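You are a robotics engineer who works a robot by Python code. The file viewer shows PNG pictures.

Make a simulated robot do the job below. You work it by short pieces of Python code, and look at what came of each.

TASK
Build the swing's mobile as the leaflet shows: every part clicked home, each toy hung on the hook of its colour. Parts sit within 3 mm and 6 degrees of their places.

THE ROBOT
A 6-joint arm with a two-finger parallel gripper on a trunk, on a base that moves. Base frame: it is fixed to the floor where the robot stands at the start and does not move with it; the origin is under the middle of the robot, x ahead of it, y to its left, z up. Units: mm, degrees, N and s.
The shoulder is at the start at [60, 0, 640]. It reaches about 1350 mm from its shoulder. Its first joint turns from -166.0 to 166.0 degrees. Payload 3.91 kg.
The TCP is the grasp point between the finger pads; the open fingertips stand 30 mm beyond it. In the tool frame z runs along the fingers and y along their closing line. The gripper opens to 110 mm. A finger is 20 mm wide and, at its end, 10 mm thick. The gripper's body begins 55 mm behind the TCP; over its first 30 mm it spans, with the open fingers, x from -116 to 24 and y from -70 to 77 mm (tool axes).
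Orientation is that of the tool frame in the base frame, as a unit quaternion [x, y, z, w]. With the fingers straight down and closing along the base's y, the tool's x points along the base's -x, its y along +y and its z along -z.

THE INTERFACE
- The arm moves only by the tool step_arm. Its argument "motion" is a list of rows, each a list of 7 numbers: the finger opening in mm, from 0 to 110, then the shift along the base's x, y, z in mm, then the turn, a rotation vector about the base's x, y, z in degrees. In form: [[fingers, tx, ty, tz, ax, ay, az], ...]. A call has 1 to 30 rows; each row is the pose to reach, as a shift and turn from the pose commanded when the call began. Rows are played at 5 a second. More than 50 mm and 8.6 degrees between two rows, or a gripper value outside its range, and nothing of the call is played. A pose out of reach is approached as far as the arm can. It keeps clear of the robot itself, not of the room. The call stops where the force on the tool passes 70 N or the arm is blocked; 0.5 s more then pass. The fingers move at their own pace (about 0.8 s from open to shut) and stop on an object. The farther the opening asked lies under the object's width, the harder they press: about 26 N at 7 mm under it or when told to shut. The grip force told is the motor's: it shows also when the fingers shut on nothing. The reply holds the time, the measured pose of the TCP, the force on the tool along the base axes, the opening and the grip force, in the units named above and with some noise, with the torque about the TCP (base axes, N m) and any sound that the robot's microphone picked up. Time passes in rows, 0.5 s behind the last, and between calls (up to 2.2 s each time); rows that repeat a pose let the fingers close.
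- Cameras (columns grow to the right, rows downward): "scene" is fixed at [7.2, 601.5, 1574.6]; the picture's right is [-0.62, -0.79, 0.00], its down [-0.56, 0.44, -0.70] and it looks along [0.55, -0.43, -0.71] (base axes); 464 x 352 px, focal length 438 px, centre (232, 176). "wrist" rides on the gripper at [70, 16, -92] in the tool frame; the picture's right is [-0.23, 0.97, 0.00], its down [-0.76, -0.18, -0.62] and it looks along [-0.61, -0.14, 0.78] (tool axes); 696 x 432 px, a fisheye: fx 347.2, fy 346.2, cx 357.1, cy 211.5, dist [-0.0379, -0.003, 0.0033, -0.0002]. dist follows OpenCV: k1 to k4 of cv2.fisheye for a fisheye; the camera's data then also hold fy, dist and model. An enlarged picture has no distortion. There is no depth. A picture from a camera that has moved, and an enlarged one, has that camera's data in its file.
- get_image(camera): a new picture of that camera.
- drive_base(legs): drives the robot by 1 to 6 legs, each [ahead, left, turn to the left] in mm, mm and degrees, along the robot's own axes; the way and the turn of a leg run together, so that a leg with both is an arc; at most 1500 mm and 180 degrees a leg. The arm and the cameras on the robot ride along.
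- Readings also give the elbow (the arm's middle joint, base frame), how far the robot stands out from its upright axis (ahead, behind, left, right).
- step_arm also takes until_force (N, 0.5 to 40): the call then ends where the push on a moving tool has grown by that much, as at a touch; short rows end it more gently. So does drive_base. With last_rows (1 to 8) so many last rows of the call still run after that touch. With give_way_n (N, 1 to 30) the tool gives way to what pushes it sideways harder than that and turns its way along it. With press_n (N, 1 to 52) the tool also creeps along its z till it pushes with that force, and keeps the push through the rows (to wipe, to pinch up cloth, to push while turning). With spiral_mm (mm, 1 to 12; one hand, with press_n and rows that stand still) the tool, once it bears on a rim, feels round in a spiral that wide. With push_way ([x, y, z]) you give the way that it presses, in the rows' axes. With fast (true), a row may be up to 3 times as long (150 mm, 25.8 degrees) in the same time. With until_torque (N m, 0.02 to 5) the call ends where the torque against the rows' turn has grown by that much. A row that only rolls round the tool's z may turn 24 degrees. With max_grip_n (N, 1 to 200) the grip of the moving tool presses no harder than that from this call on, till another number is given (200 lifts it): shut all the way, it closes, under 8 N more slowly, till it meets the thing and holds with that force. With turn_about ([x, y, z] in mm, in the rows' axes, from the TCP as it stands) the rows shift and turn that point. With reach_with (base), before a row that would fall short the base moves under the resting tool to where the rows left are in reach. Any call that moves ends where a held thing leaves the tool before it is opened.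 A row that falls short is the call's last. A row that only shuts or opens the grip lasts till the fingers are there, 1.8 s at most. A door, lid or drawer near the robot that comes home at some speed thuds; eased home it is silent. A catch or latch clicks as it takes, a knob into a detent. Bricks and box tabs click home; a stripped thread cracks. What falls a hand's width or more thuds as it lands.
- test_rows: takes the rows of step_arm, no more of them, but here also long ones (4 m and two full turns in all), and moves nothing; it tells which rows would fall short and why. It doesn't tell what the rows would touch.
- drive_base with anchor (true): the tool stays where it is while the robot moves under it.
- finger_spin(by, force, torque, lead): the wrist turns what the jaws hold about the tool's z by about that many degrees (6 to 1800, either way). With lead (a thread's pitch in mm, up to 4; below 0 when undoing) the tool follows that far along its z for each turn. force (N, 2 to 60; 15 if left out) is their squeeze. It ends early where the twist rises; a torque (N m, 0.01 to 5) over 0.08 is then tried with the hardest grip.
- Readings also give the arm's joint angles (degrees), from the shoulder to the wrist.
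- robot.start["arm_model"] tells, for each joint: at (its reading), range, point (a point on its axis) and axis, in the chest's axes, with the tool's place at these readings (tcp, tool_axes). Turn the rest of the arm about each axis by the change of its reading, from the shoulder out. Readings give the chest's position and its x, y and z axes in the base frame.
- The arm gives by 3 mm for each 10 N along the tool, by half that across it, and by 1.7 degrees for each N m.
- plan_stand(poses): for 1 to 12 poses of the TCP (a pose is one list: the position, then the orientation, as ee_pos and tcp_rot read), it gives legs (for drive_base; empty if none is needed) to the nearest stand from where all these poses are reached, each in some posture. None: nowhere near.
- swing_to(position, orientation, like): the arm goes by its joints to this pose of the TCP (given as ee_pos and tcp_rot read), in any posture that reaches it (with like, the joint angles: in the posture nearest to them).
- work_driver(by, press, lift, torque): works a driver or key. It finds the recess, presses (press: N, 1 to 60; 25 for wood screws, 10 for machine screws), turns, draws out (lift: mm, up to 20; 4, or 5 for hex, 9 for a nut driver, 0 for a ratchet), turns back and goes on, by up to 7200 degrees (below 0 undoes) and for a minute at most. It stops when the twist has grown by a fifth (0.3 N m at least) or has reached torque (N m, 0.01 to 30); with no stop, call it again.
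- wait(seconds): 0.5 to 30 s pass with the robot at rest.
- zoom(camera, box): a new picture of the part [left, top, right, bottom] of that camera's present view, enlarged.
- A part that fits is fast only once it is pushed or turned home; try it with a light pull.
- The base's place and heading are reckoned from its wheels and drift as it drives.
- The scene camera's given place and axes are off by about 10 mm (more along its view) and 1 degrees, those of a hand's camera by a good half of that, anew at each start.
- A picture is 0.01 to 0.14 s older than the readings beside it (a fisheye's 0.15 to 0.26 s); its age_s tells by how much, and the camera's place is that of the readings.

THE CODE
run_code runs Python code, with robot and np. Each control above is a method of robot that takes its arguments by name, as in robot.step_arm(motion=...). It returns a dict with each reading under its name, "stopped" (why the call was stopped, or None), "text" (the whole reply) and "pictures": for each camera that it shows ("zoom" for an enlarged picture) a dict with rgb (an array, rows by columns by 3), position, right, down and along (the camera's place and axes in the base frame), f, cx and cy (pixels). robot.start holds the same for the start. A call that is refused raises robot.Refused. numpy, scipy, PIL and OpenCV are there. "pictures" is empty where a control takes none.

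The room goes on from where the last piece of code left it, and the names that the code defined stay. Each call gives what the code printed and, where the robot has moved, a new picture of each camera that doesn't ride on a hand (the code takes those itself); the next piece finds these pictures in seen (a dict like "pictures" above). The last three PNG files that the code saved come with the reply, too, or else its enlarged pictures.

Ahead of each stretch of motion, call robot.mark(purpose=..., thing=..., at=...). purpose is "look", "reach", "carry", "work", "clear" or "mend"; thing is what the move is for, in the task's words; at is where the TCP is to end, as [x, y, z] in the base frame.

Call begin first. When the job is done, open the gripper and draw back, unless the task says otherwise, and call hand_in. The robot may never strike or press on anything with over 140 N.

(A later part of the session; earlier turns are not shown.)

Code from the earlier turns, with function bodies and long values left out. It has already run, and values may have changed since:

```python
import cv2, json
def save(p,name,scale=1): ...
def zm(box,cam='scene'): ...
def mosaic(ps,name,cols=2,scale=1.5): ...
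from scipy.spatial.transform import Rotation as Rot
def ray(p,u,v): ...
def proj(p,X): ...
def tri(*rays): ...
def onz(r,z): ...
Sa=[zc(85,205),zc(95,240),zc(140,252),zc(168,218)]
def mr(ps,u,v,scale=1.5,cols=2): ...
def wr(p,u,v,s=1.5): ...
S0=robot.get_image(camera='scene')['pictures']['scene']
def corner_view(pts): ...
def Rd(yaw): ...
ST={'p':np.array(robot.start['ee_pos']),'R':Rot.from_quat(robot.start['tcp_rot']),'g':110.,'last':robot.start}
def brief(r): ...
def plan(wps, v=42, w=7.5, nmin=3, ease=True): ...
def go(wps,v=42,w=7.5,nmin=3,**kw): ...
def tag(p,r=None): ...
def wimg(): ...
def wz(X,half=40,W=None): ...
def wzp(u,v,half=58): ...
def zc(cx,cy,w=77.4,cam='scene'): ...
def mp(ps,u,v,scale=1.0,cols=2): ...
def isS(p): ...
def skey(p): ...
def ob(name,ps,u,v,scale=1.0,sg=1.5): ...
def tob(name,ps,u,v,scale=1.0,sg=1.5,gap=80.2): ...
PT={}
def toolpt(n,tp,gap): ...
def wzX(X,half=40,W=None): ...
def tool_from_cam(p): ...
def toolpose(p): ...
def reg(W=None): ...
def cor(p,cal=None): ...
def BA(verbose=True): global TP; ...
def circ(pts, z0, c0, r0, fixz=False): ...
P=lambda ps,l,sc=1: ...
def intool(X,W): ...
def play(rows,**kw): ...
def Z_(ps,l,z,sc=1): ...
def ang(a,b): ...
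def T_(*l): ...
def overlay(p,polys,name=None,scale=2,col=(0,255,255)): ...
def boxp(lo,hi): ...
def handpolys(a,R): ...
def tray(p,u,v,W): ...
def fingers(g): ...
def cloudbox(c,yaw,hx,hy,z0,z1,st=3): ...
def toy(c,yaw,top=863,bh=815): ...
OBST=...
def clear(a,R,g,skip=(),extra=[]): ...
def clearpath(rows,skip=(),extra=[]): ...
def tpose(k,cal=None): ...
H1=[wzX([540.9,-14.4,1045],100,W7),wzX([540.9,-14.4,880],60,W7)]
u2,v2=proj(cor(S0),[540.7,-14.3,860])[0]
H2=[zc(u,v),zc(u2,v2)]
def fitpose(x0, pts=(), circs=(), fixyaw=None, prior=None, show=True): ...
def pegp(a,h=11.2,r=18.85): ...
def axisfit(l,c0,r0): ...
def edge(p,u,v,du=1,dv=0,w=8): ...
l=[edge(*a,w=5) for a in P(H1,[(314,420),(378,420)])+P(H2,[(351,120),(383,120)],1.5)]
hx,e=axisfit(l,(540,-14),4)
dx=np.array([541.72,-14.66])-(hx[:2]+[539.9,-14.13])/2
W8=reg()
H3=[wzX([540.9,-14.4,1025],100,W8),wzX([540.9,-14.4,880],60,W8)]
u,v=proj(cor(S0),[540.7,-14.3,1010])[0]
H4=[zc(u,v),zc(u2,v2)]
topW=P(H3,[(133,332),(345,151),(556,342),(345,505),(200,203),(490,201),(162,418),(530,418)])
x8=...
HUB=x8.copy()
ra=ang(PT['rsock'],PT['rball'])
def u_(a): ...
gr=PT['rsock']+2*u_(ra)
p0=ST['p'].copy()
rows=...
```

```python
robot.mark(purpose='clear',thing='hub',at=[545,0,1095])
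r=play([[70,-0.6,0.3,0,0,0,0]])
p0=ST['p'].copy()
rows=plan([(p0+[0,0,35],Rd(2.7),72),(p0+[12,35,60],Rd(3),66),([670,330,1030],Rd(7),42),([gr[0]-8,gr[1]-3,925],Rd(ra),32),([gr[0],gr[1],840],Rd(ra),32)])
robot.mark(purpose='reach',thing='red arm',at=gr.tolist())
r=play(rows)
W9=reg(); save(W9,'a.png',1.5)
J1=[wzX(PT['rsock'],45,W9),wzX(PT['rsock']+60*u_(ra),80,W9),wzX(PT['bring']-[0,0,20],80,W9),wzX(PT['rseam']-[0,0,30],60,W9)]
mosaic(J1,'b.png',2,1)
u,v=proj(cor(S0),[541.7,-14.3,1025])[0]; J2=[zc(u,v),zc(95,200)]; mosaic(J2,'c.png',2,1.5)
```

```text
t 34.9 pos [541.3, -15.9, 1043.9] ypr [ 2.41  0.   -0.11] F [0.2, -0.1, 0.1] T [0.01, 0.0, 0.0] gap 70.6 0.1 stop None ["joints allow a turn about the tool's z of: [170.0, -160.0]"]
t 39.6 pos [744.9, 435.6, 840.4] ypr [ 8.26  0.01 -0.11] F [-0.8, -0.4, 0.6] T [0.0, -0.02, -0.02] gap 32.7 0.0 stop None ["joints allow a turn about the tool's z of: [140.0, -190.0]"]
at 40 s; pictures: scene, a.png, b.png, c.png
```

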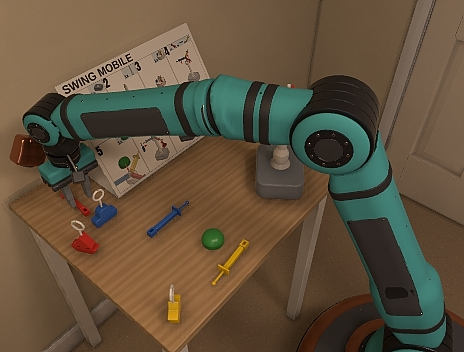

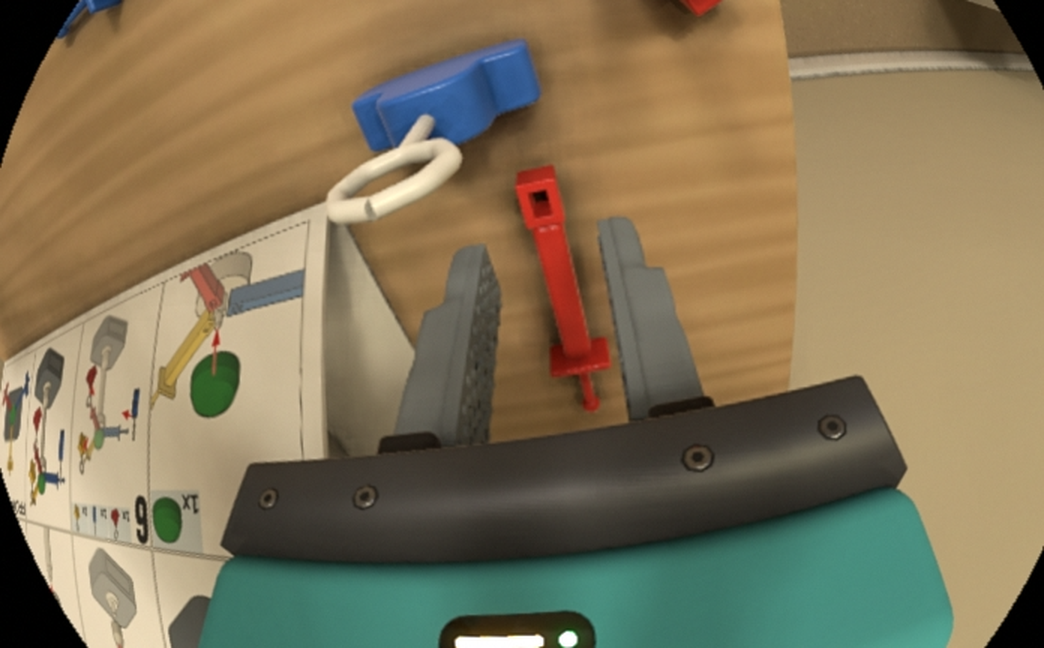

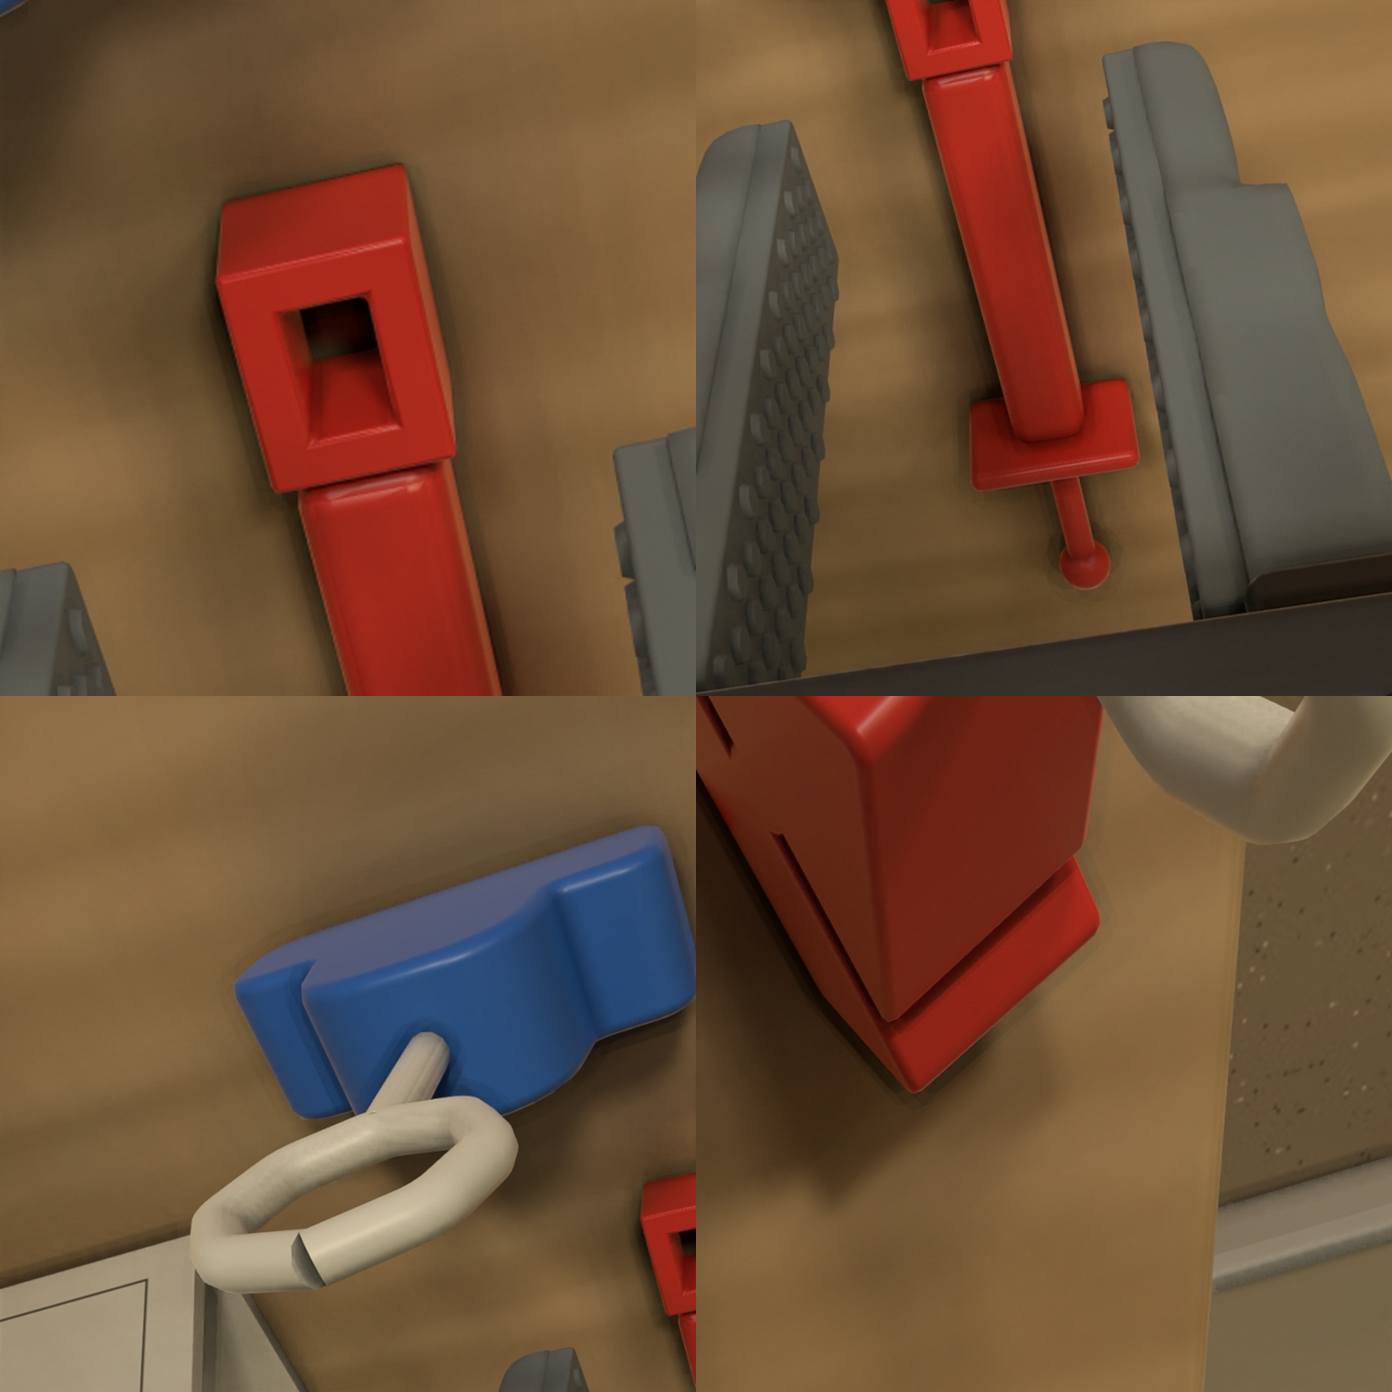

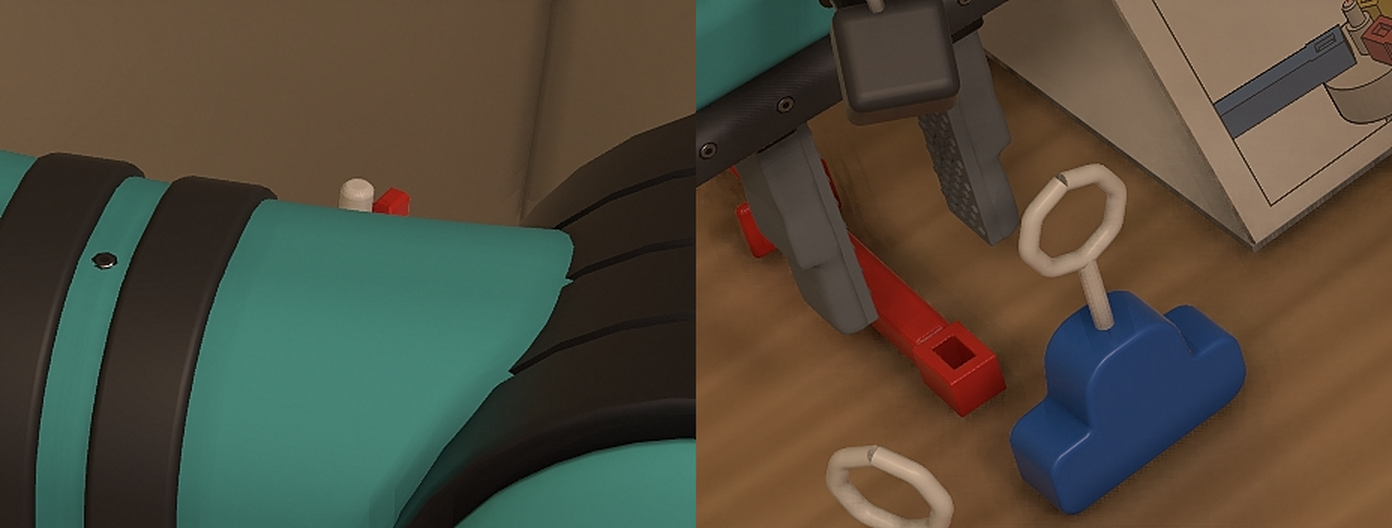

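```python
def quadc(q):
    q=np.array(q,float); a=np.cross(np.r_[q[0],1],np.r_[q[2],1]); b=np.cross(np.r_[q[1],1],np.r_[q[3],1]); c=np.cross(a,b); return c[:2]/c[2]
hole=[(275,312),(372,290),(403,427),(305,449)]; blk=[(216,282),(408,239),(456,456),(274,493)]
c=quadc(hole); print(c,quadc(blk))
ob('rsock',J1,*c,1,2);ob('rball',J1,1085,564,1,1.5);ob('lin',J1,147,1280,1,1.5);ob('bseam',J1,309,1260,1,8);ob('bseam',Sa,457,134,1.5,2)
tob('s1',J2,708,150,1.5,1);tob('s2',J2,785,105,1.5,1);tob('f+-',J2,992,245,1.5,1.5,32.7);tob('f+-',J1,791,121,1,3,32.7);tob('f++',J1,1103,56,1,3,32.7);tob('f--',J1,838,262,1,3,32.7)
BA()
ra=ang(PT['rsock'],PT['rball']); Ra=Rot.from_euler('z',ra,degrees=True); print(ra,Ra.inv().apply(PT['rball']-PT['rsock']))
print(Ra.inv().apply(Z_(J1,hole+blk,PT['rsock'][2])-PT['rsock']))
print('bottom',Ra.inv().apply(Z_(J1,[(222,203),(404,163),(312,360),(378,347)],760.3)-PT['rsock']))
print('plate',Ra.inv().apply(Z_(J1,[(974,487),(1139,463)],779.5)-PT['rsock']))
```

```text
[338.64 369.17] [338.47 370.79]
cost 53.524451425202926 S [14.51 10.   -9.46  0.88  0.8   0.26] [1.54 1.42 1.4  0.07 0.09 0.06] 
W [ -2.34  -3.75 -18.72  -0.67  -0.41  -0.04] [0.17 0.67 1.02 0.08 0.06 0.05] 
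tp [ 23.67  46.1   25.29 -64.35   9.63   1.12  29.97]
  stop [ 471.34  383.79 1000.23] ee [0.36 0.31 0.07] cam [-1.68  0.94  0.09] cmd [ 0.66 -0.79  1.77] [-0.   -0.02 -0.1 ]
  stop [472.49 384.92 912.32] ee [0.11 0.08 0.08] cam [0.96 1.48 0.67] cmd [ 0.21 -0.32 -0.32] [-0.04 -0.08 -0.  ]
  stop [ 506.32  231.44 1011.08] ee [-0.32 -1.64  0.82] cam [0.08 0.88 1.35] cmd [-1.32 -1.44 -1.08] [0.07 0.08 0.06]
  stop [ 519.56 -173.08 1028.52] ee [-0.86 -0.22 -0.22] cam [ 1.12  0.33 -0.56] cmd [-0.86 -0.22 -0.22] [ 0.01 -0.02 -0.  ]
  stop [ 540.65  -14.9  1014.98] ee [ 0.45  0.5  -0.48] cam [ 0.13  0.59 -0.02] cmd [0.05 0.6  0.02] [-0.01  0.02 -0.01]
  stop [560.92 411.02 860.95] ee [-0.12  0.18 -0.75] cam [-0.35  0.69 -0.9 ] cmd [ 0.38 -1.12 -0.95] [-0.02  0.01 -0.02]
  stop [744.95 435.55 840.24] ee [-0.05  0.05  0.16] cam [-0.63  0.46  0.41] cmd [ 1.5  -1.5  -0.24] [0.04 0.01 0.02]
bball [615.8 225.2 767.1]; bring [698.6 405.4 845.5]; bseam [698.9 404.9 859.6]; bsock [590.6 342.1 773.8]; htop [562.1 409.4 806.6]; lco [737.6 349.2 764.6]; lin [741.7 340.4 771.5]; lin2 [818.  -54.1 771.9]; peg [541.  -14.6 849.1]; ptop [472.5 385.7 949.8]; rball [862.  450.3 767.9]; rseam [645.9 479.9 860.4]; rsock [744.8 433.5 773.3]; tco [ 447.2 -154.5  758.5]; yball [393.9 311.8 767.4]; yseam [387.2 413.  860.5]; ysock [429.  198.7 773.9]
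[('ptop', 'W', [1.8, 2.6]), ('yseam', 'W', [-2.6, 3.0]), ('htop', 'W', [0.2, 4.1]), ('yseam', 'W', [3.6, -5.8]), ('yseam', 'W', [-5.5, 3.3]), ('f+-', 'W', [-3.3, -0.1]), ('f--', 'W', [-3.7, 3.2]), ('f++', 'W', [3.7, -1.2]), ('f+-', 'W', [7.2, -2.4]), ('f--', 'W', [7.8, -1.7]), ('f++', 'W', [-11.0, 3.0]), ('f--', 'W', [8.0, 1.0]), ('f+-', 'W', [-3.2, -0.1]), ('f--', 'W', [-2.2, -3.1])]
8.186201591206395 [118.49  -0.    -5.45]
[[-5.55 -3.57  0.  ]
 [-5.64  3.81  0.  ]
 [ 5.85  3.73  0.  ]
 [ 6.   -4.01  0.  ]
 [-8.83 -7.23  0.  ]
 [-8.93  7.2   0.  ]
 [ 9.19  7.2   0.  ]
 [ 9.2  -7.24  0.  ]]
bottom [[ -9.32  -7.12 -13.  ]
 [ -9.29   7.26 -13.  ]
 [  5.16  -3.35 -13.  ]
 [  5.24   2.08 -13.  ]]
plate [[ 82.21 -13.7    6.2 ]
 [ 82.68  13.62   6.2 ]]
at 40 s; pictures: none, as the robot has not moved
```

```python
robot.mark(purpose='reach',thing='red arm',at=[746.3,433.7,792.8])
r=go([([747.2,432.7,792.7],Rd(8.3),26)],v=25)
r=play([[0,0,0,0,0,0,0]])
W10=reg(); 
K1=[wzX(PT['rsock'],50,W10),wzX(PT['rsock']+35*u_(ra),85,W10)]; mosaic(K1,'a.png',2,1); print(tpose(W10)[0])
```

```text
t 40.8 pos [747.9, 432.2, 793.3] ypr [ 8.26  0.12 -0.11] F [0.3, -0.1, -0.6] T [0.04, 0.0, 0.02] gap 26.7 0.1 stop None ["joints allow a turn about the tool's z of: [140.0, -190.0]"]
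t 41.3 pos [748.1, 432.1, 792.9] ypr [ 8.26  0.13 -0.22] F [-0.7, 0.7, 0.4] T [0.0, -0.06, -0.05] gap 13.7 26.4 stop None ['mean force: [-0.42, 0.22, 0.34]', "joints allow a turn about the tool's z of: [140.0, -190.0]"]
[747.77 433.06 792.59]
at 41 s; pictures: scene, a.png
```

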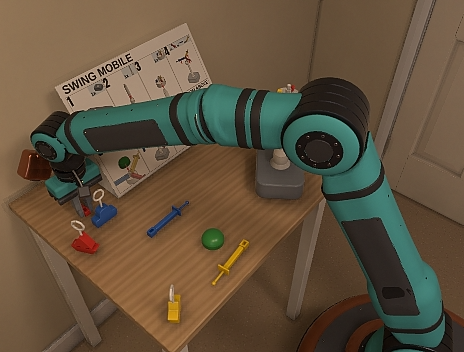

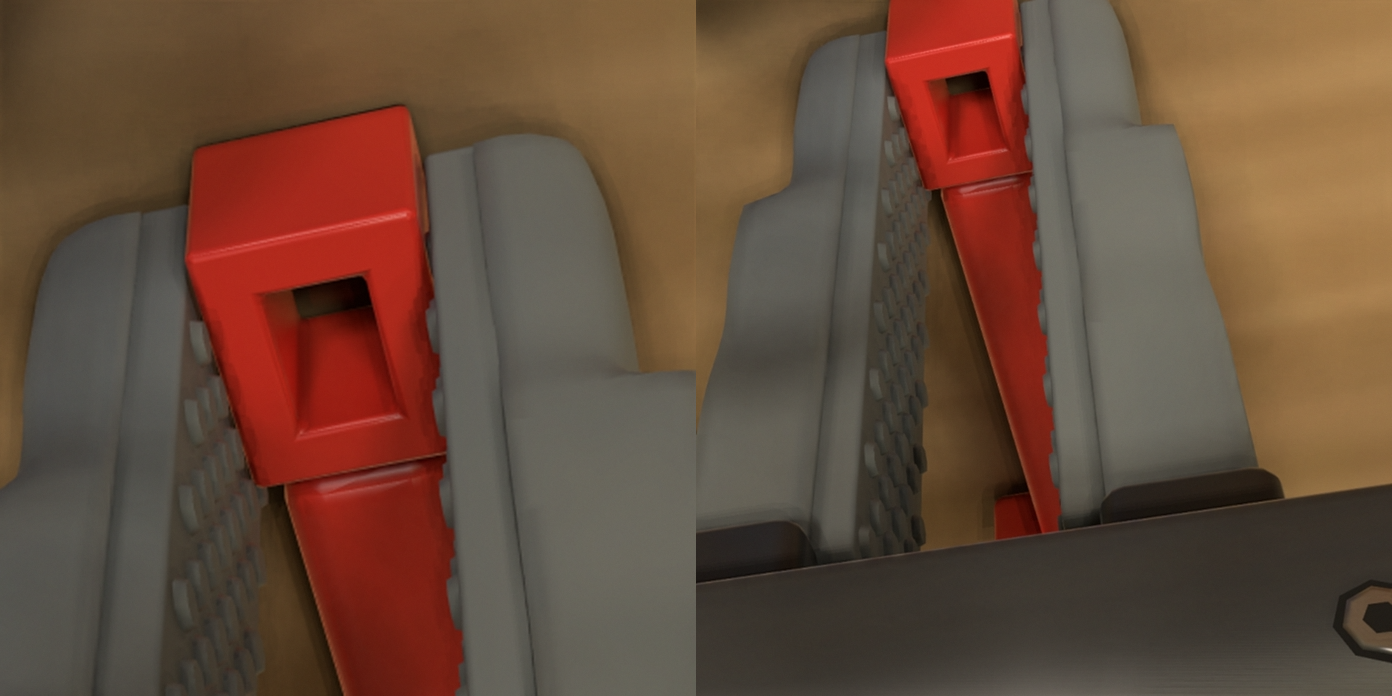

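```python
ARMBOX=[([-122,-7,18],[13,7,33]),([-83,-14,12],[-76,14,33])]
hy=46.75; HC=np.array([541.6,-14.5,1021.2])
ya=hy-120
tg=HC+(18.85+2.8)*u_(ya); tg[2]=1071
p0=ST['p'].copy()
rows=plan([(p0+[0,0,60],Rd(8.3),0),(p0+[-12,-4,135],Rd(6),0),([640,290,1040],Rd(-22),0),([560,30,1104],Rd(-66),0),(tg+[0,4,24],Rd(ya),0),(tg,Rd(ya),0)])
print(len(rows),clearpath(rows,skip=('red',),extra=ARMBOX),robot.test_rows(motion=rows.tolist())['text'])
```

```text
20 {'leaflet': (18.5, 0), 'wall': (43.5, 0), 'cloud': (23.0, 0), 'boat': (30.3, 0), 'hub': (0.8, 19), 'post': (22.0, 19)} every row is in reach
at 41 s; pictures: scene
```

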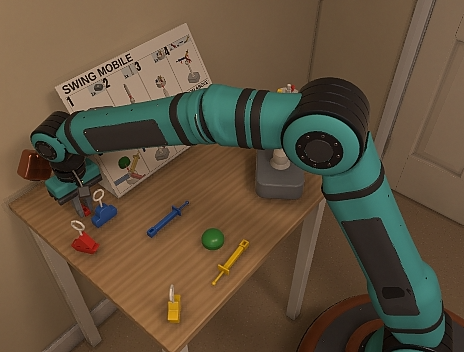

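```python
tg[2]=1074
rows=plan([(p0+[0,0,60],Rd(8.3),0),(p0+[-12,-4,135],Rd(6),0),([640,290,1040],Rd(-22),0),([560,30,1106],Rd(-66),0),(tg+[0.5,2,22],Rd(ya),0),(tg,Rd(ya),0)])
robot.mark(purpose='carry',thing='red arm',at=tg.tolist())
r=play(rows)
W11=reg(); save(W11,'a.png',1.5)
L1=[wzX(HC+[0,0,12],85,W11),wzX(ST['p']+[0,0,-22],50,W11)]; mosaic(L1,'b.png',2,1)
u,v=proj(cor(S0),[548,-35,1035])[0]; u2,v2=proj(cor(S0),HC+110*u_(ya)+[0,0,25])[0]; L2=[zc(u,v),zc(u2,v2)]; mosaic(L2,'c.png',2,1.5); print(tpose(W11)[0])
```

```text
t 46.4 pos [548.0, -36.1, 1075.0] ypr [-73.33   0.25  -0.04] F [0.7, 0.3, 0.0] T [-0.02, 0.02, -0.02] gap 13.7 25.9 stop None ["joints allow a turn about the tool's z of: [100.0, -240.0]"]
[ 547.8   -36.15 1074.52]
at 46 s; pictures: scene, a.png, b.png, c.png
```

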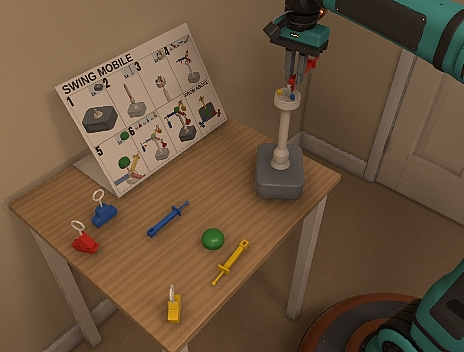

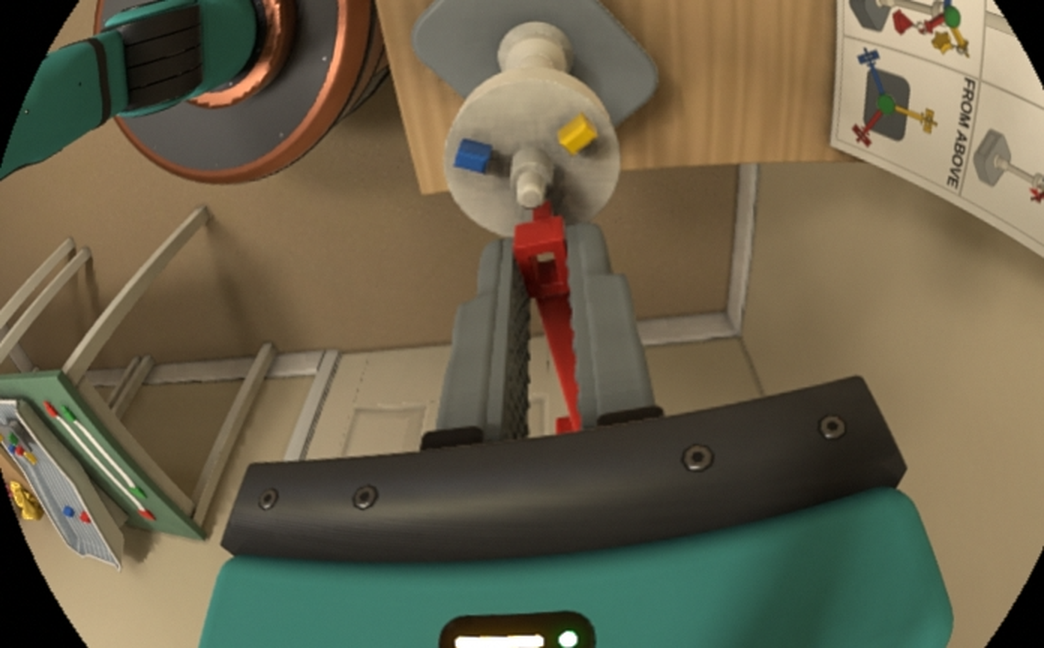

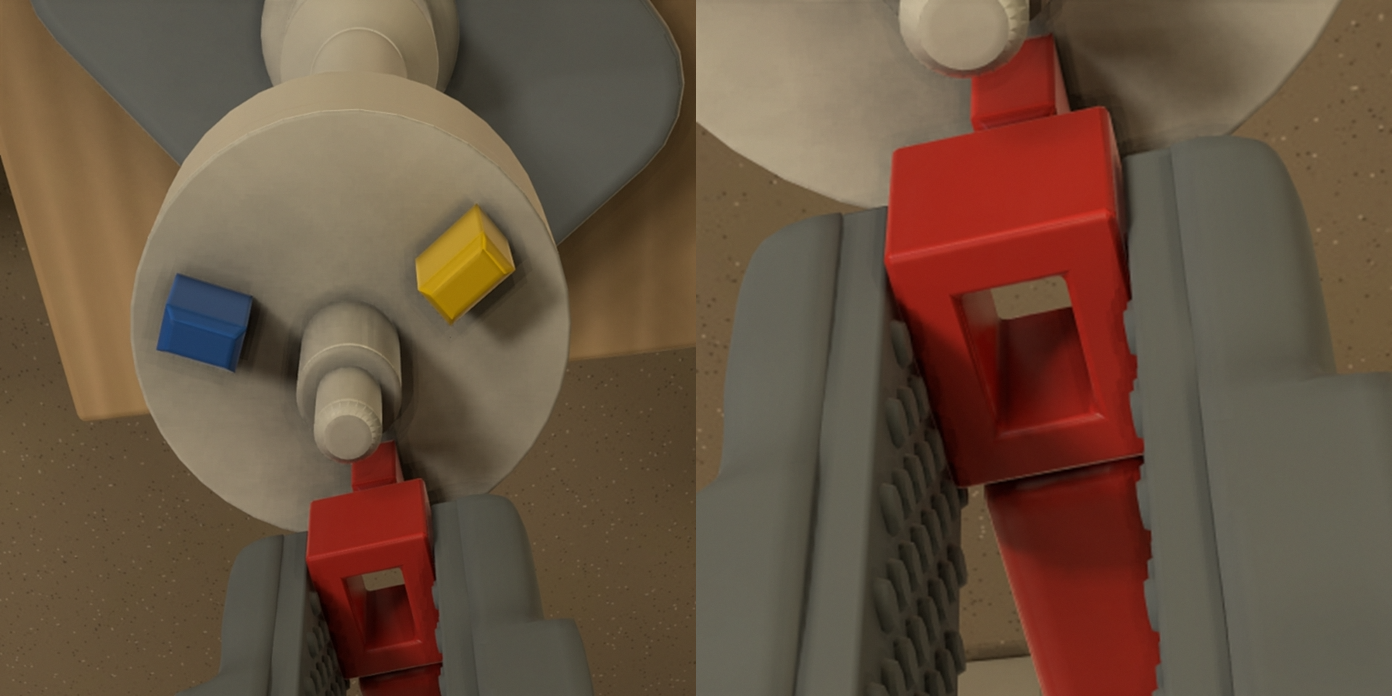

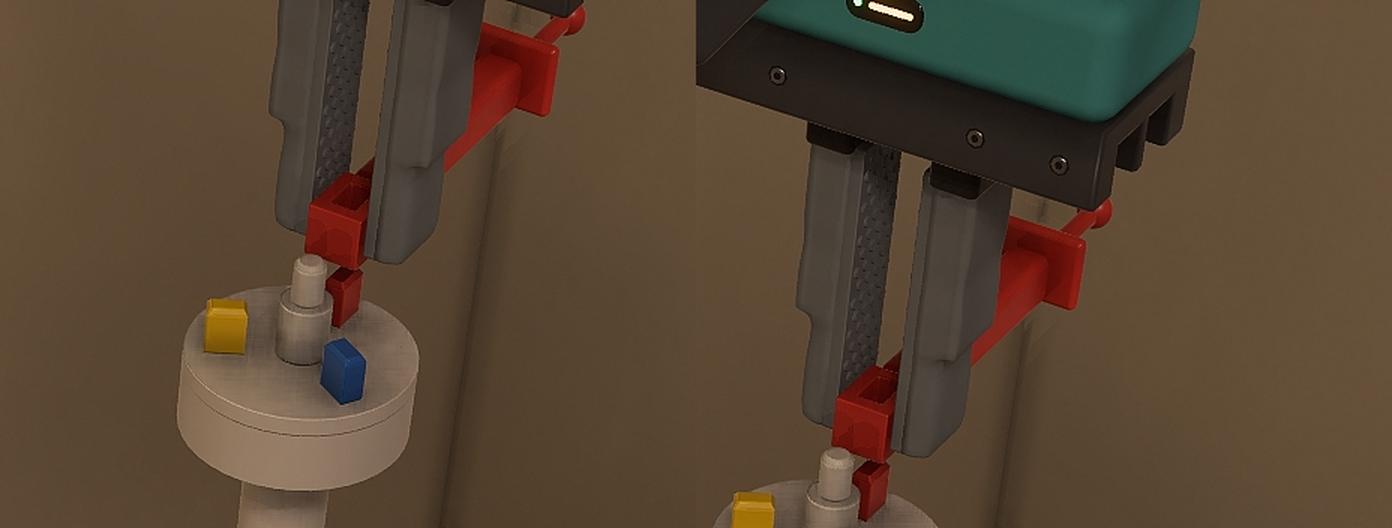

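```python
topW=P(L1,[(132,320),(350,109),(569,325),(200,165),(500,165),(170,445),(535,445),(280,523)])
topS=P(L2,[(181,347),(295,421),(419,358),(220,401),(380,407)],1.5)
xh,Rh=fitpose([541,-14,1021,0,0,47],pts=[([0,0,25.8],mp(L1,348,436)),([0,0,25.8],mp(L2,310,261,1.5)),(pegp(0),mp(L1,469,284)),(pegp(120),mp(L1,201,345))],circs=[(29,0,topW+topS),(29,-21,P(L1,[(350,70),(250,94),(450,95)])+P(L2,[(290,490),(210,466),(370,477)],1.5))])
xw,Rw=fitpose([541,-14,1021.2,0,0,47],pts=[([0,0,25.8],mp(L1,348,436)),(pegp(0),mp(L1,469,284)),(pegp(120),mp(L1,201,345))],circs=[(29,0,topW)],prior=np.array([0,0,3,3,3,0]))
HOLE=[[-5.6,-3.8,0],[-5.6,3.8,0],[5.8,3.8,0],[5.8,-3.8,0]]; BLK=[[-8.9,-7.2,0],[-8.9,7.2,0],[9.2,7.2,0],[9.2,-7.2,0]]; BOT=[[-9.3,-7.2,-13],[-9.3,7.2,-13]]
def armobs(ps,l): return [(X,mp(ps,*q)) for X,q in zip(HOLE+BLK+BOT,l) if q is not None]
ao=armobs(L1,[(950,295),(1067,270),(1104,416),(993,440),(886,261),(1114,213),(1144,455),(958,486),(895,152),(1106,105)])
so=[([118.5,0,-6],mp(L2,571,20,1.5)),(BLK[0],mp(L2,361,222,1.5)),(BLK[1],mp(L2,308,205,1.5)),(BOT[0],mp(L2,358,269,1.5)),(BOT[1],mp(L2,305,250,1.5))]
xa,Ra=fitpose([547,-33,1055,0,0,ya],pts=ao+so); print(intool(xa[:3],W11))
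xa2,Ra2=fitpose([547,-33,1055.2,0,0,ya],pts=ao,prior=np.array([0,0,3,3,3,0]))
print('peg',xh[:3]+Rh.apply(pegp(-120)),xw[:3]+Rw.apply(pegp(-120)),'socket bottom',xa[:3]+Ra.apply([0,0,-13]),xa2[:3]+Ra2.apply([0,0,-13]))
print('red peg edge',[Rot.from_euler('z',-ya,degrees=True).apply(q-xw[:3]) for q in Z_(L1,[(973,122),(1058,104)],1031.2)],Rot.from_euler('z',-ya,degrees=True).apply(Z_(L1,[(1052,36)],1021.2)-xw[:3]))
```

```text
pose [ 541.72  -14.82 1020.96    0.41    0.23   46.47] rms 0.22 max 0.49
pose [ 541.72  -14.84 1021.19    0.03   -0.     46.43] rms 0.21 max 0.53
pose [ 546.75  -33.24 1055.18    0.52   -0.41  -73.76] rms 0.25 max 1.09
[ 3.07 -0.13 19.35]
pose [ 546.73  -33.24 1055.19   -0.     -0.    -74.41] rms 0.26 max 1.01
peg [ 547.1   -32.97 1032.  ] [ 547.05  -32.92 1032.38] socket bottom [ 546.84  -33.12 1042.18] [ 546.73  -33.24 1042.19]
red peg edge [array([14.69, -3.26, 10.01]), array([14.68,  2.87, 10.01])] [[14.4   2.66  0.01]]
at 46 s; pictures: none, as the robot has not moved
```

```python
robot.mark(purpose='work',thing='red arm',at=[548.1,-35.8,1053.5])
rows=[[0,0.3,0.3,-z,0,0,0] for z in (4,8,11,14,17,20,23,26)]
r=play(rows,until_force=8); print(ST['p'])
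```

```text
t 48.7 pos [547.6, -36.3, 1054.1] ypr [-73.33   0.12  -0.23] F [-0.6, -2.7, 0.9] T [-0.06, 0.05, 0.04] gap 13.7 26.7 stop stopped in row 8: the force on the tool changed by as much as was asked; the commanded pose now lies on the row's line, as far along as the tool got ["joints allow a turn about the tool's z of: [100.0, -240.0]", 'heard: snap', "stopped in row 8: the force on the tool changed by as much as was asked; the commanded pose now lies on the row's line, as far along as the tool got"]
[ 548.14  -34.93 1054.12]
at 49 s; pictures: scene
```

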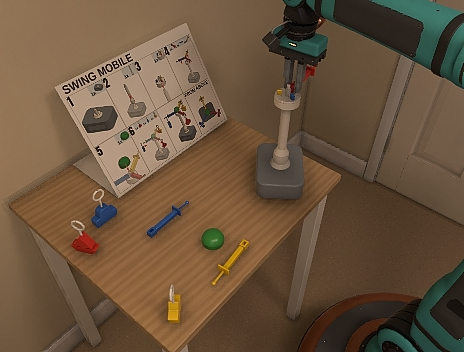

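```python
robot.mark(purpose='work',thing='red arm',at=[547.9,-35.5,1055.3])
r=play([[0,0,-0.3,0.7,0,0,0]]+[[0,0,-0.3,1.3,0,0,0]]*3)
W12=reg()
u,v=proj(cor(S0),[548,-35,1030])[0]
mosaic([wzX(HC+[0,0,12],85,W12),cv2.resize(zc(u,v)['rgb'],(696,528))],'a.png',2,1)
# plan for blue
ba=ang(PT['bsock'],PT['bball']); print(ba, np.linalg.norm((PT['bball']-PT['bsock'])[:2]))
gb=PT['bsock']+2.5*u_(ba); gb[2]=792.8
del OBST['red']
def armcloud(a): return np.vstack([cloudbox(HC+55*u_(a),a,46,7,1021,1035),cloudbox(HC+100*u_(a),a,2,14,1021,1041),cloudbox(HC+122*u_(a),a,20,4,1024,1033)])
OBST['redarm']=armcloud(ya)
for y in (ba,ba+180): print(y,clear(gb,Rd(y),28))
```

```text
t 49.5 pos [547.7, -36.2, 1054.1] ypr [-73.33   0.14  -0.39] F [-2.4, -1.4, -1.5] T [-0.09, 0.09, 0.03] gap 13.7 26.2 stop None ['mean force: [-2.32, -2.2, -1.3]', "joints allow a turn about the tool's z of: [100.0, -240.0]"]
-77.87045187205959 119.4961902309237
-77.87045187205959 {'boat': 42.1, 'blue': 0.0}
102.12954812794041 {'blue': 0.0}
at 50 s; pictures: scene, a.png
```

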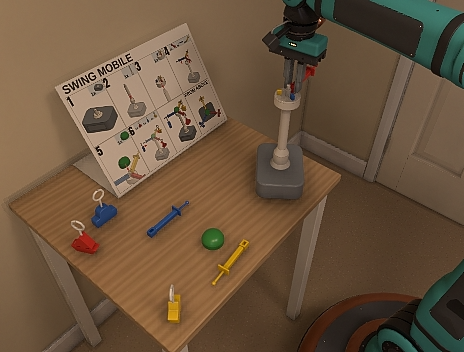

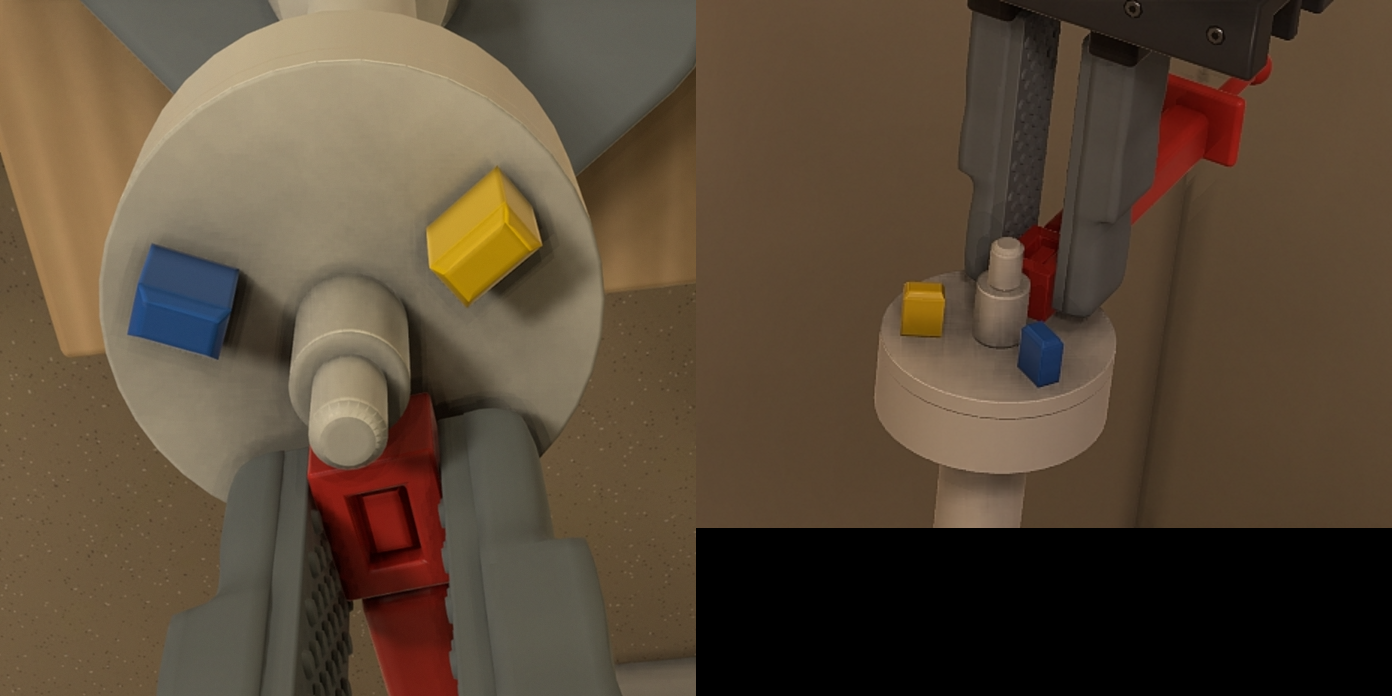

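```python
robot.mark(purpose='clear',thing='red arm',at=[548,-30,1095])
r=play([[24,0,0,0,0,0,0]])
p0=ST['p'].copy(); yb=ba+180
OBST['hub']=np.vstack([cloudbox(HC,a,21,21,1000,1021) for a in (0,30,60)]+[cloudbox(HC+18.85*u_(hy+a),hy+a,5,3,1021,1033) for a in (0,120,240)]+[cloudbox(HC,0,4.5,4.5,1021,1036),cloudbox(HC,0,3,3,1036,1047)])
rows=plan([(p0+[0,0,32],Rd(ya),26),(p0+[2,30,52],Rd(ya+22),28),([565,190,1060],Rd(15),30),([gb[0]-3,gb[1]-15,915],Rd(85),30),([gb[0],gb[1],840],Rd(yb),30)],w=8.2)
print(len(rows),clearpath(rows),robot.test_rows(motion=rows.tolist())['text'])
robot.mark(purpose='reach',thing='blue arm',at=gb.tolist())
r=play(rows)
W13=reg(); save(W13,'a.png',1.5)
M1=[wzX(PT['bsock'],45,W13),wzX(PT['bsock']+45*u_(ba),70,W13),wzX(PT['bring']-[0,0,25],70,W13),wzX(PT['rseam']-[0,0,40],60,W13)]
mosaic(M1,'b.png',2,1)
```

```text
t 50.1 pos [549.1, -35.6, 1056.3] ypr [-73.17   0.14  -0.39] F [-0.8, -0.4, 0.4] T [0.02, 0.0, -0.02] gap 23.7 0.1 stop None ['mean force: [-0.73, -0.79, -0.45]', "joints allow a turn about the tool's z of: [100.0, -240.0]"]
25 {'post': (15.3, 0), 'hub': (8.9, 0), 'redarm': (4.9, 0), 'blue': (30.0, 24)} every row is in reach
t 56.4 pos [591.4, 339.3, 839.7] ypr [101.77   0.02  -0.16] F [0.4, -0.3, -0.3] T [-0.02, 0.01, 0.0] gap 29.9 0.1 stop None ["joints allow a turn about the tool's z of: [240.0, -100.0]"]
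at 56 s; pictures: scene, a.png, b.png
```

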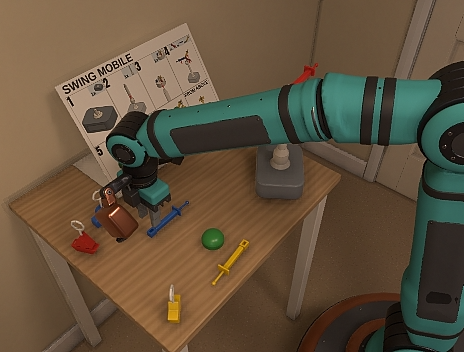

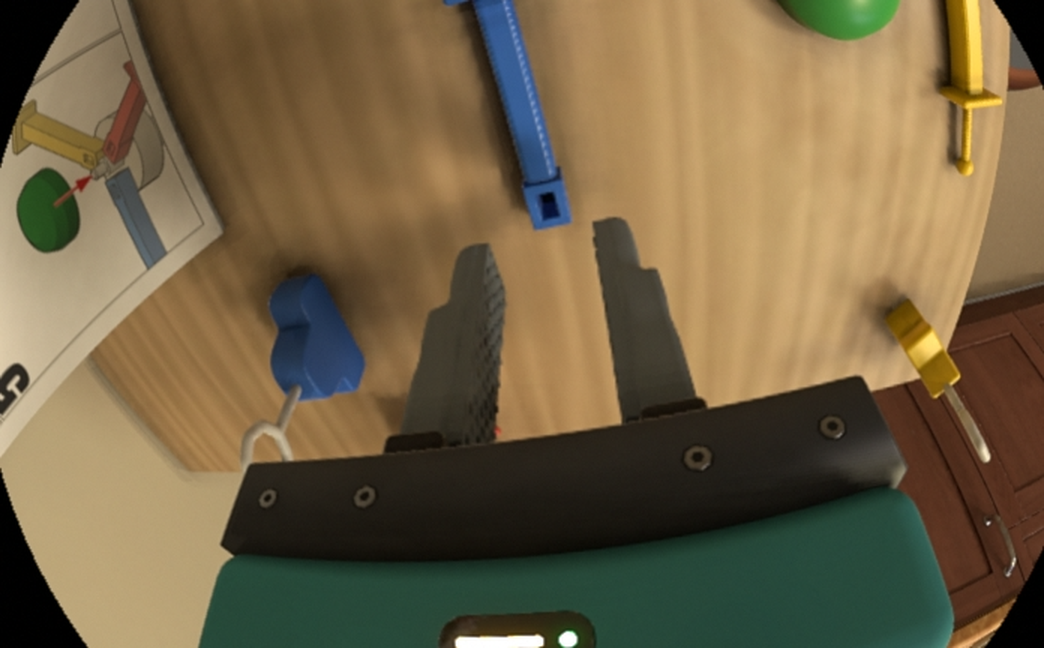

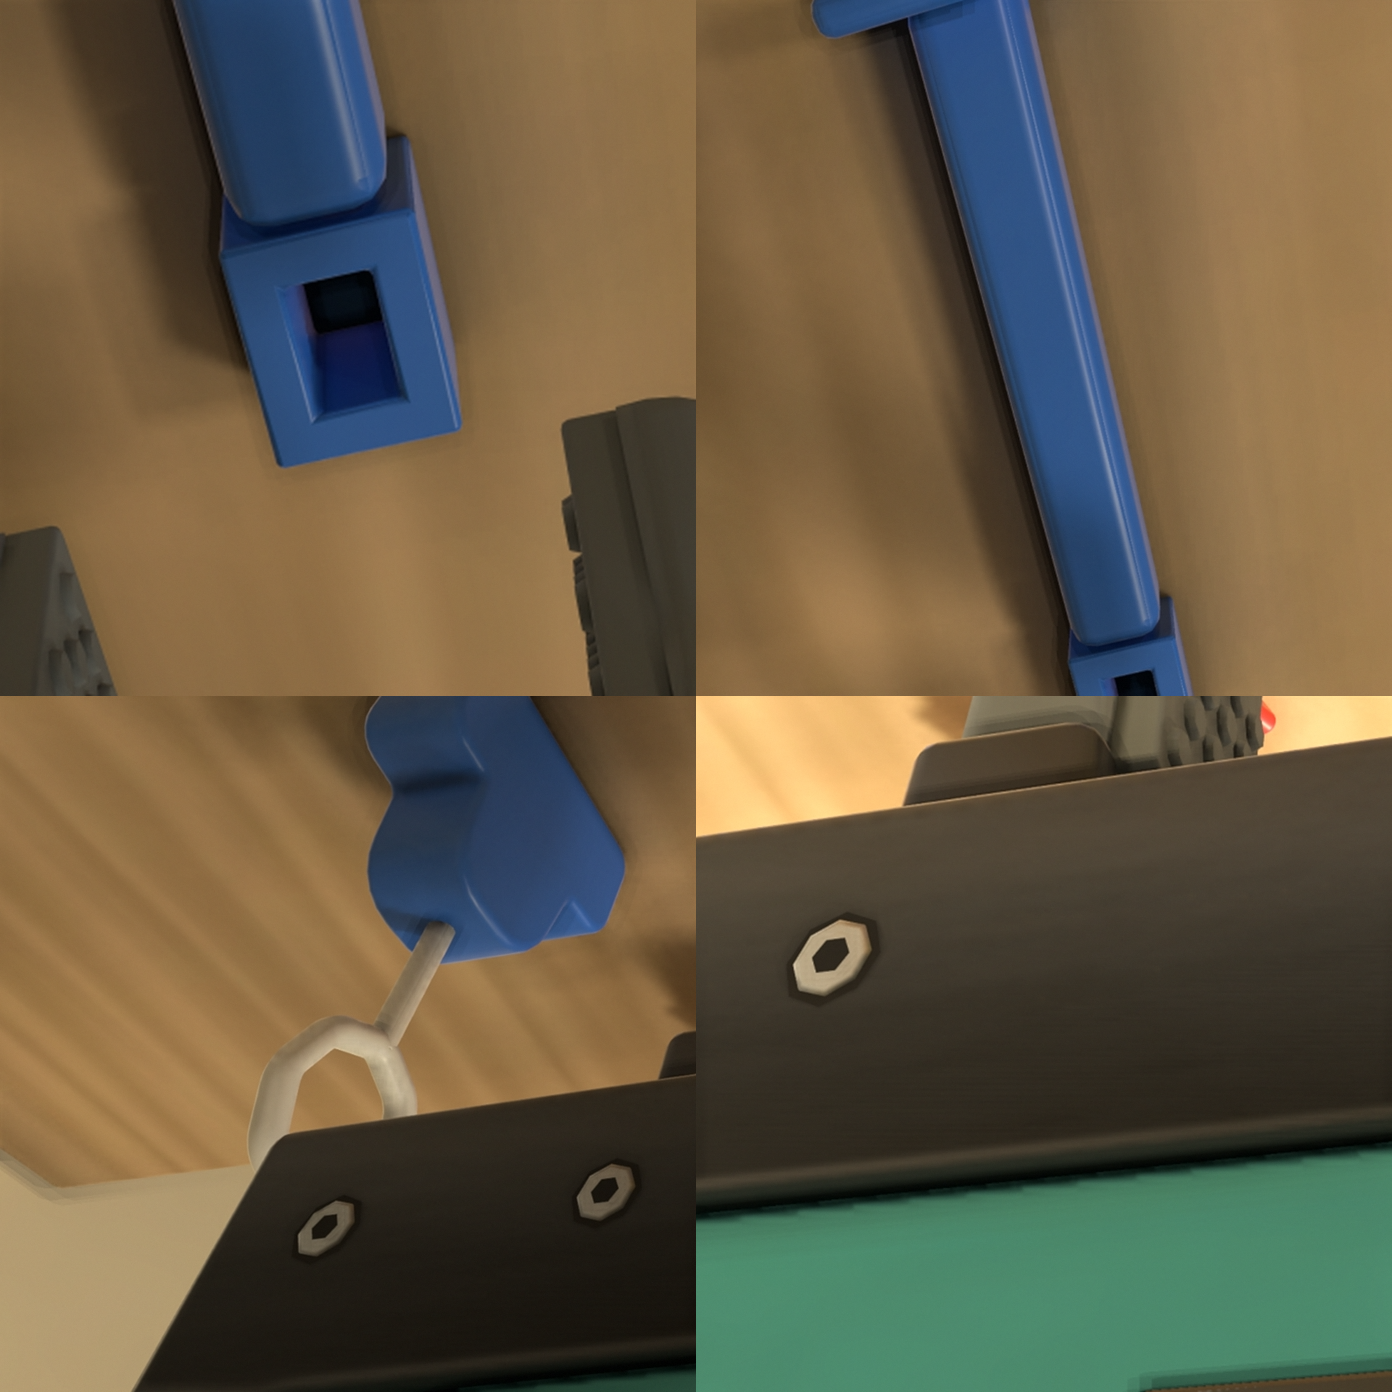

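```python
hole=[(275,287),(377,266),(410,401),(311,423)]; blk=[(222,253),(413,208),(461,429),(279,467)]
c=(quadc(hole)+quadc(blk))/2; s=Z_(M1,[c],773.6)[0]; print(s,PT['bsock'],intool(s,W13),tpose(W13)[0],ST['p'])
q=Z_(M1,blk,773.6); print(ang(q[3],q[0]),ang(q[2],q[1]))
d=s+2*u_(ba)-tpose(W13)[0]; d[2]=0; print(d)
tg=ST['p']+d; tg[2]=792.7
robot.mark(purpose='reach',thing='blue arm',at=tg.tolist())
r=go([(tg,Rd(yb+0.2),25)],v=25)
r=play([[0,0,0,0,0,0,0]])
W14=reg()
N1=[wzX(PT['bsock'],50,W14),wzX(PT['bsock']+45*u_(ba),85,W14)]; mosaic(N1,'a.png',2,1); print(tpose(W14)[0])
```

```text
[590.71 340.63 773.6 ] [590.65 342.05 773.82] [-0.48  0.66 66.33] [591.14 340.21 839.93] [591.17 339.61 840.  ]
-78.3735265511623 -78.12203913551433
[-0.01 -1.54  0.  ]
t 57.7 pos [591.7, 336.9, 792.6] ypr [102.34   0.02  -0.16] F [0.5, 0.7, -0.2] T [0.04, -0.01, 0.02] gap 25.7 0.0 stop None ["joints allow a turn about the tool's z of: [240.0, -100.0]"]
t 58.2 pos [591.9, 336.9, 793.0] ypr [102.34   0.18  -0.14] F [1.0, 0.2, 0.1] T [-0.02, 0.03, 0.01] gap 13.7 26.3 stop None ['mean force: [-0.26, -0.09, -0.14]', "joints allow a turn about the tool's z of: [240.0, -100.0]"]
[591.36 338.52 792.91]
at 58 s; pictures: scene, a.png
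```

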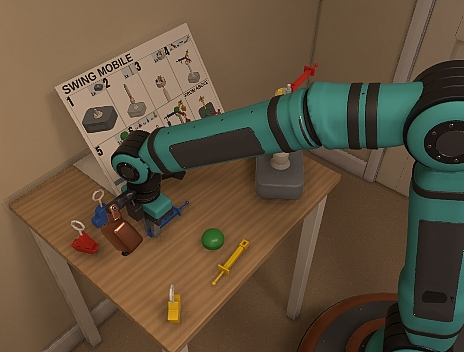

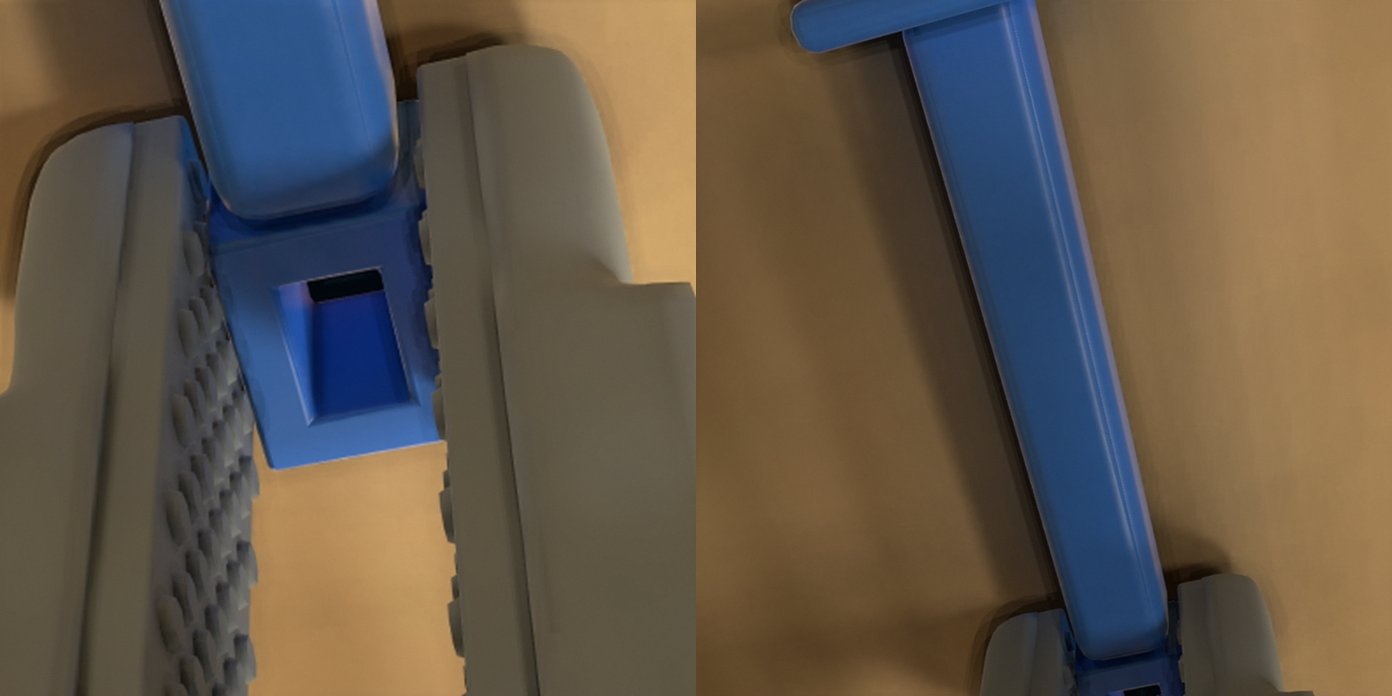

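```python
hole=[(274,287),(383,266),(417,404),(307,426)]
s=Z_(N1,[quadc(hole)],773.6)[0]; sb=intool(s,W14); print(s,sb, np.linalg.norm(Z_(N1,[hole[0]],773.6)-Z_(N1,[hole[1]],773.6)))
HC=np.array([541.7,-14.7,1021.2]); hy=46.6
yb2=hy+120-180
tg=HC+18.85*u_(hy+120)-Rd(yb2).apply([sb[0],0,0]); tg[2]=1073; print(tg)
ARMBOXF=[([-12,-7,18],[122,7,33]),([76,-14,12],[83,14,33])]
p0=ST['p'].copy()
rows=plan([(p0+[0,0,55],Rd(102.3),0),([580,300,950],Rd(80),0),([545,150,1092],Rd(25),0),(tg+[2,25,30],Rd(yb2+4),0),(tg+[0,1,16],Rd(yb2),0),(tg,Rd(yb2),0)],w=8.2)
cp=clearpath(rows,skip=('blue',),extra=ARMBOXF); print(len(rows),cp,robot.test_rows(motion=rows.tolist())['text'])
```

```text
[590.65 341.67 773.6 ] [-3.25  0.04 19.3 ] 7.06879578646873
[ 520.2    -9.58 1073.  ]
19 {'hub': (6.1, 18), 'redarm': (10.6, 18), 'post': (24.0, 18)} every row is in reach
at 58 s; pictures: scene
```

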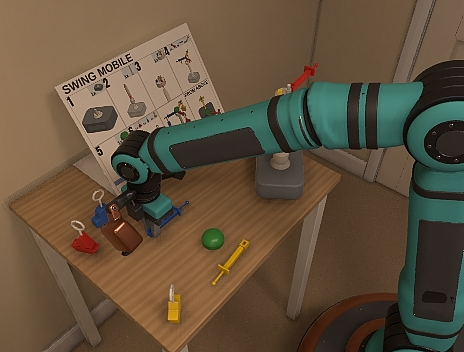

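```python
robot.mark(purpose='carry',thing='blue arm',at=tg.tolist())
r=play(rows); del OBST['blue']
W15=reg(); save(W15,'a.png',1.5)
O1=[wzX(HC+[-8,0,10],85,W15),wzX(ST['p']+[3,-1,-20],50,W15)]; mosaic(O1,'b.png',2,1)
u,v=proj(cor(S0),[530,-12,1035])[0]; u2,v2=proj(cor(S0),HC+110*u_(hy+120)+[0,0,25])[0]; O2=[zc(u,v),zc(u2,v2)]; mosaic(O2,'c.png',2,1.5); print(tpose(W15)[0])
```

```text
t 63.0 pos [521.5, -11.0, 1073.1] ypr [-13.67   0.1   -0.13] F [-1.1, -0.3, 0.5] T [0.0, -0.04, 0.01] gap 13.7 25.7 stop None ["joints allow a turn about the tool's z of: [160.0, -180.0]"]
[ 520.99  -10.16 1073.56]
at 63 s; pictures: scene, a.png, b.png, c.png
```

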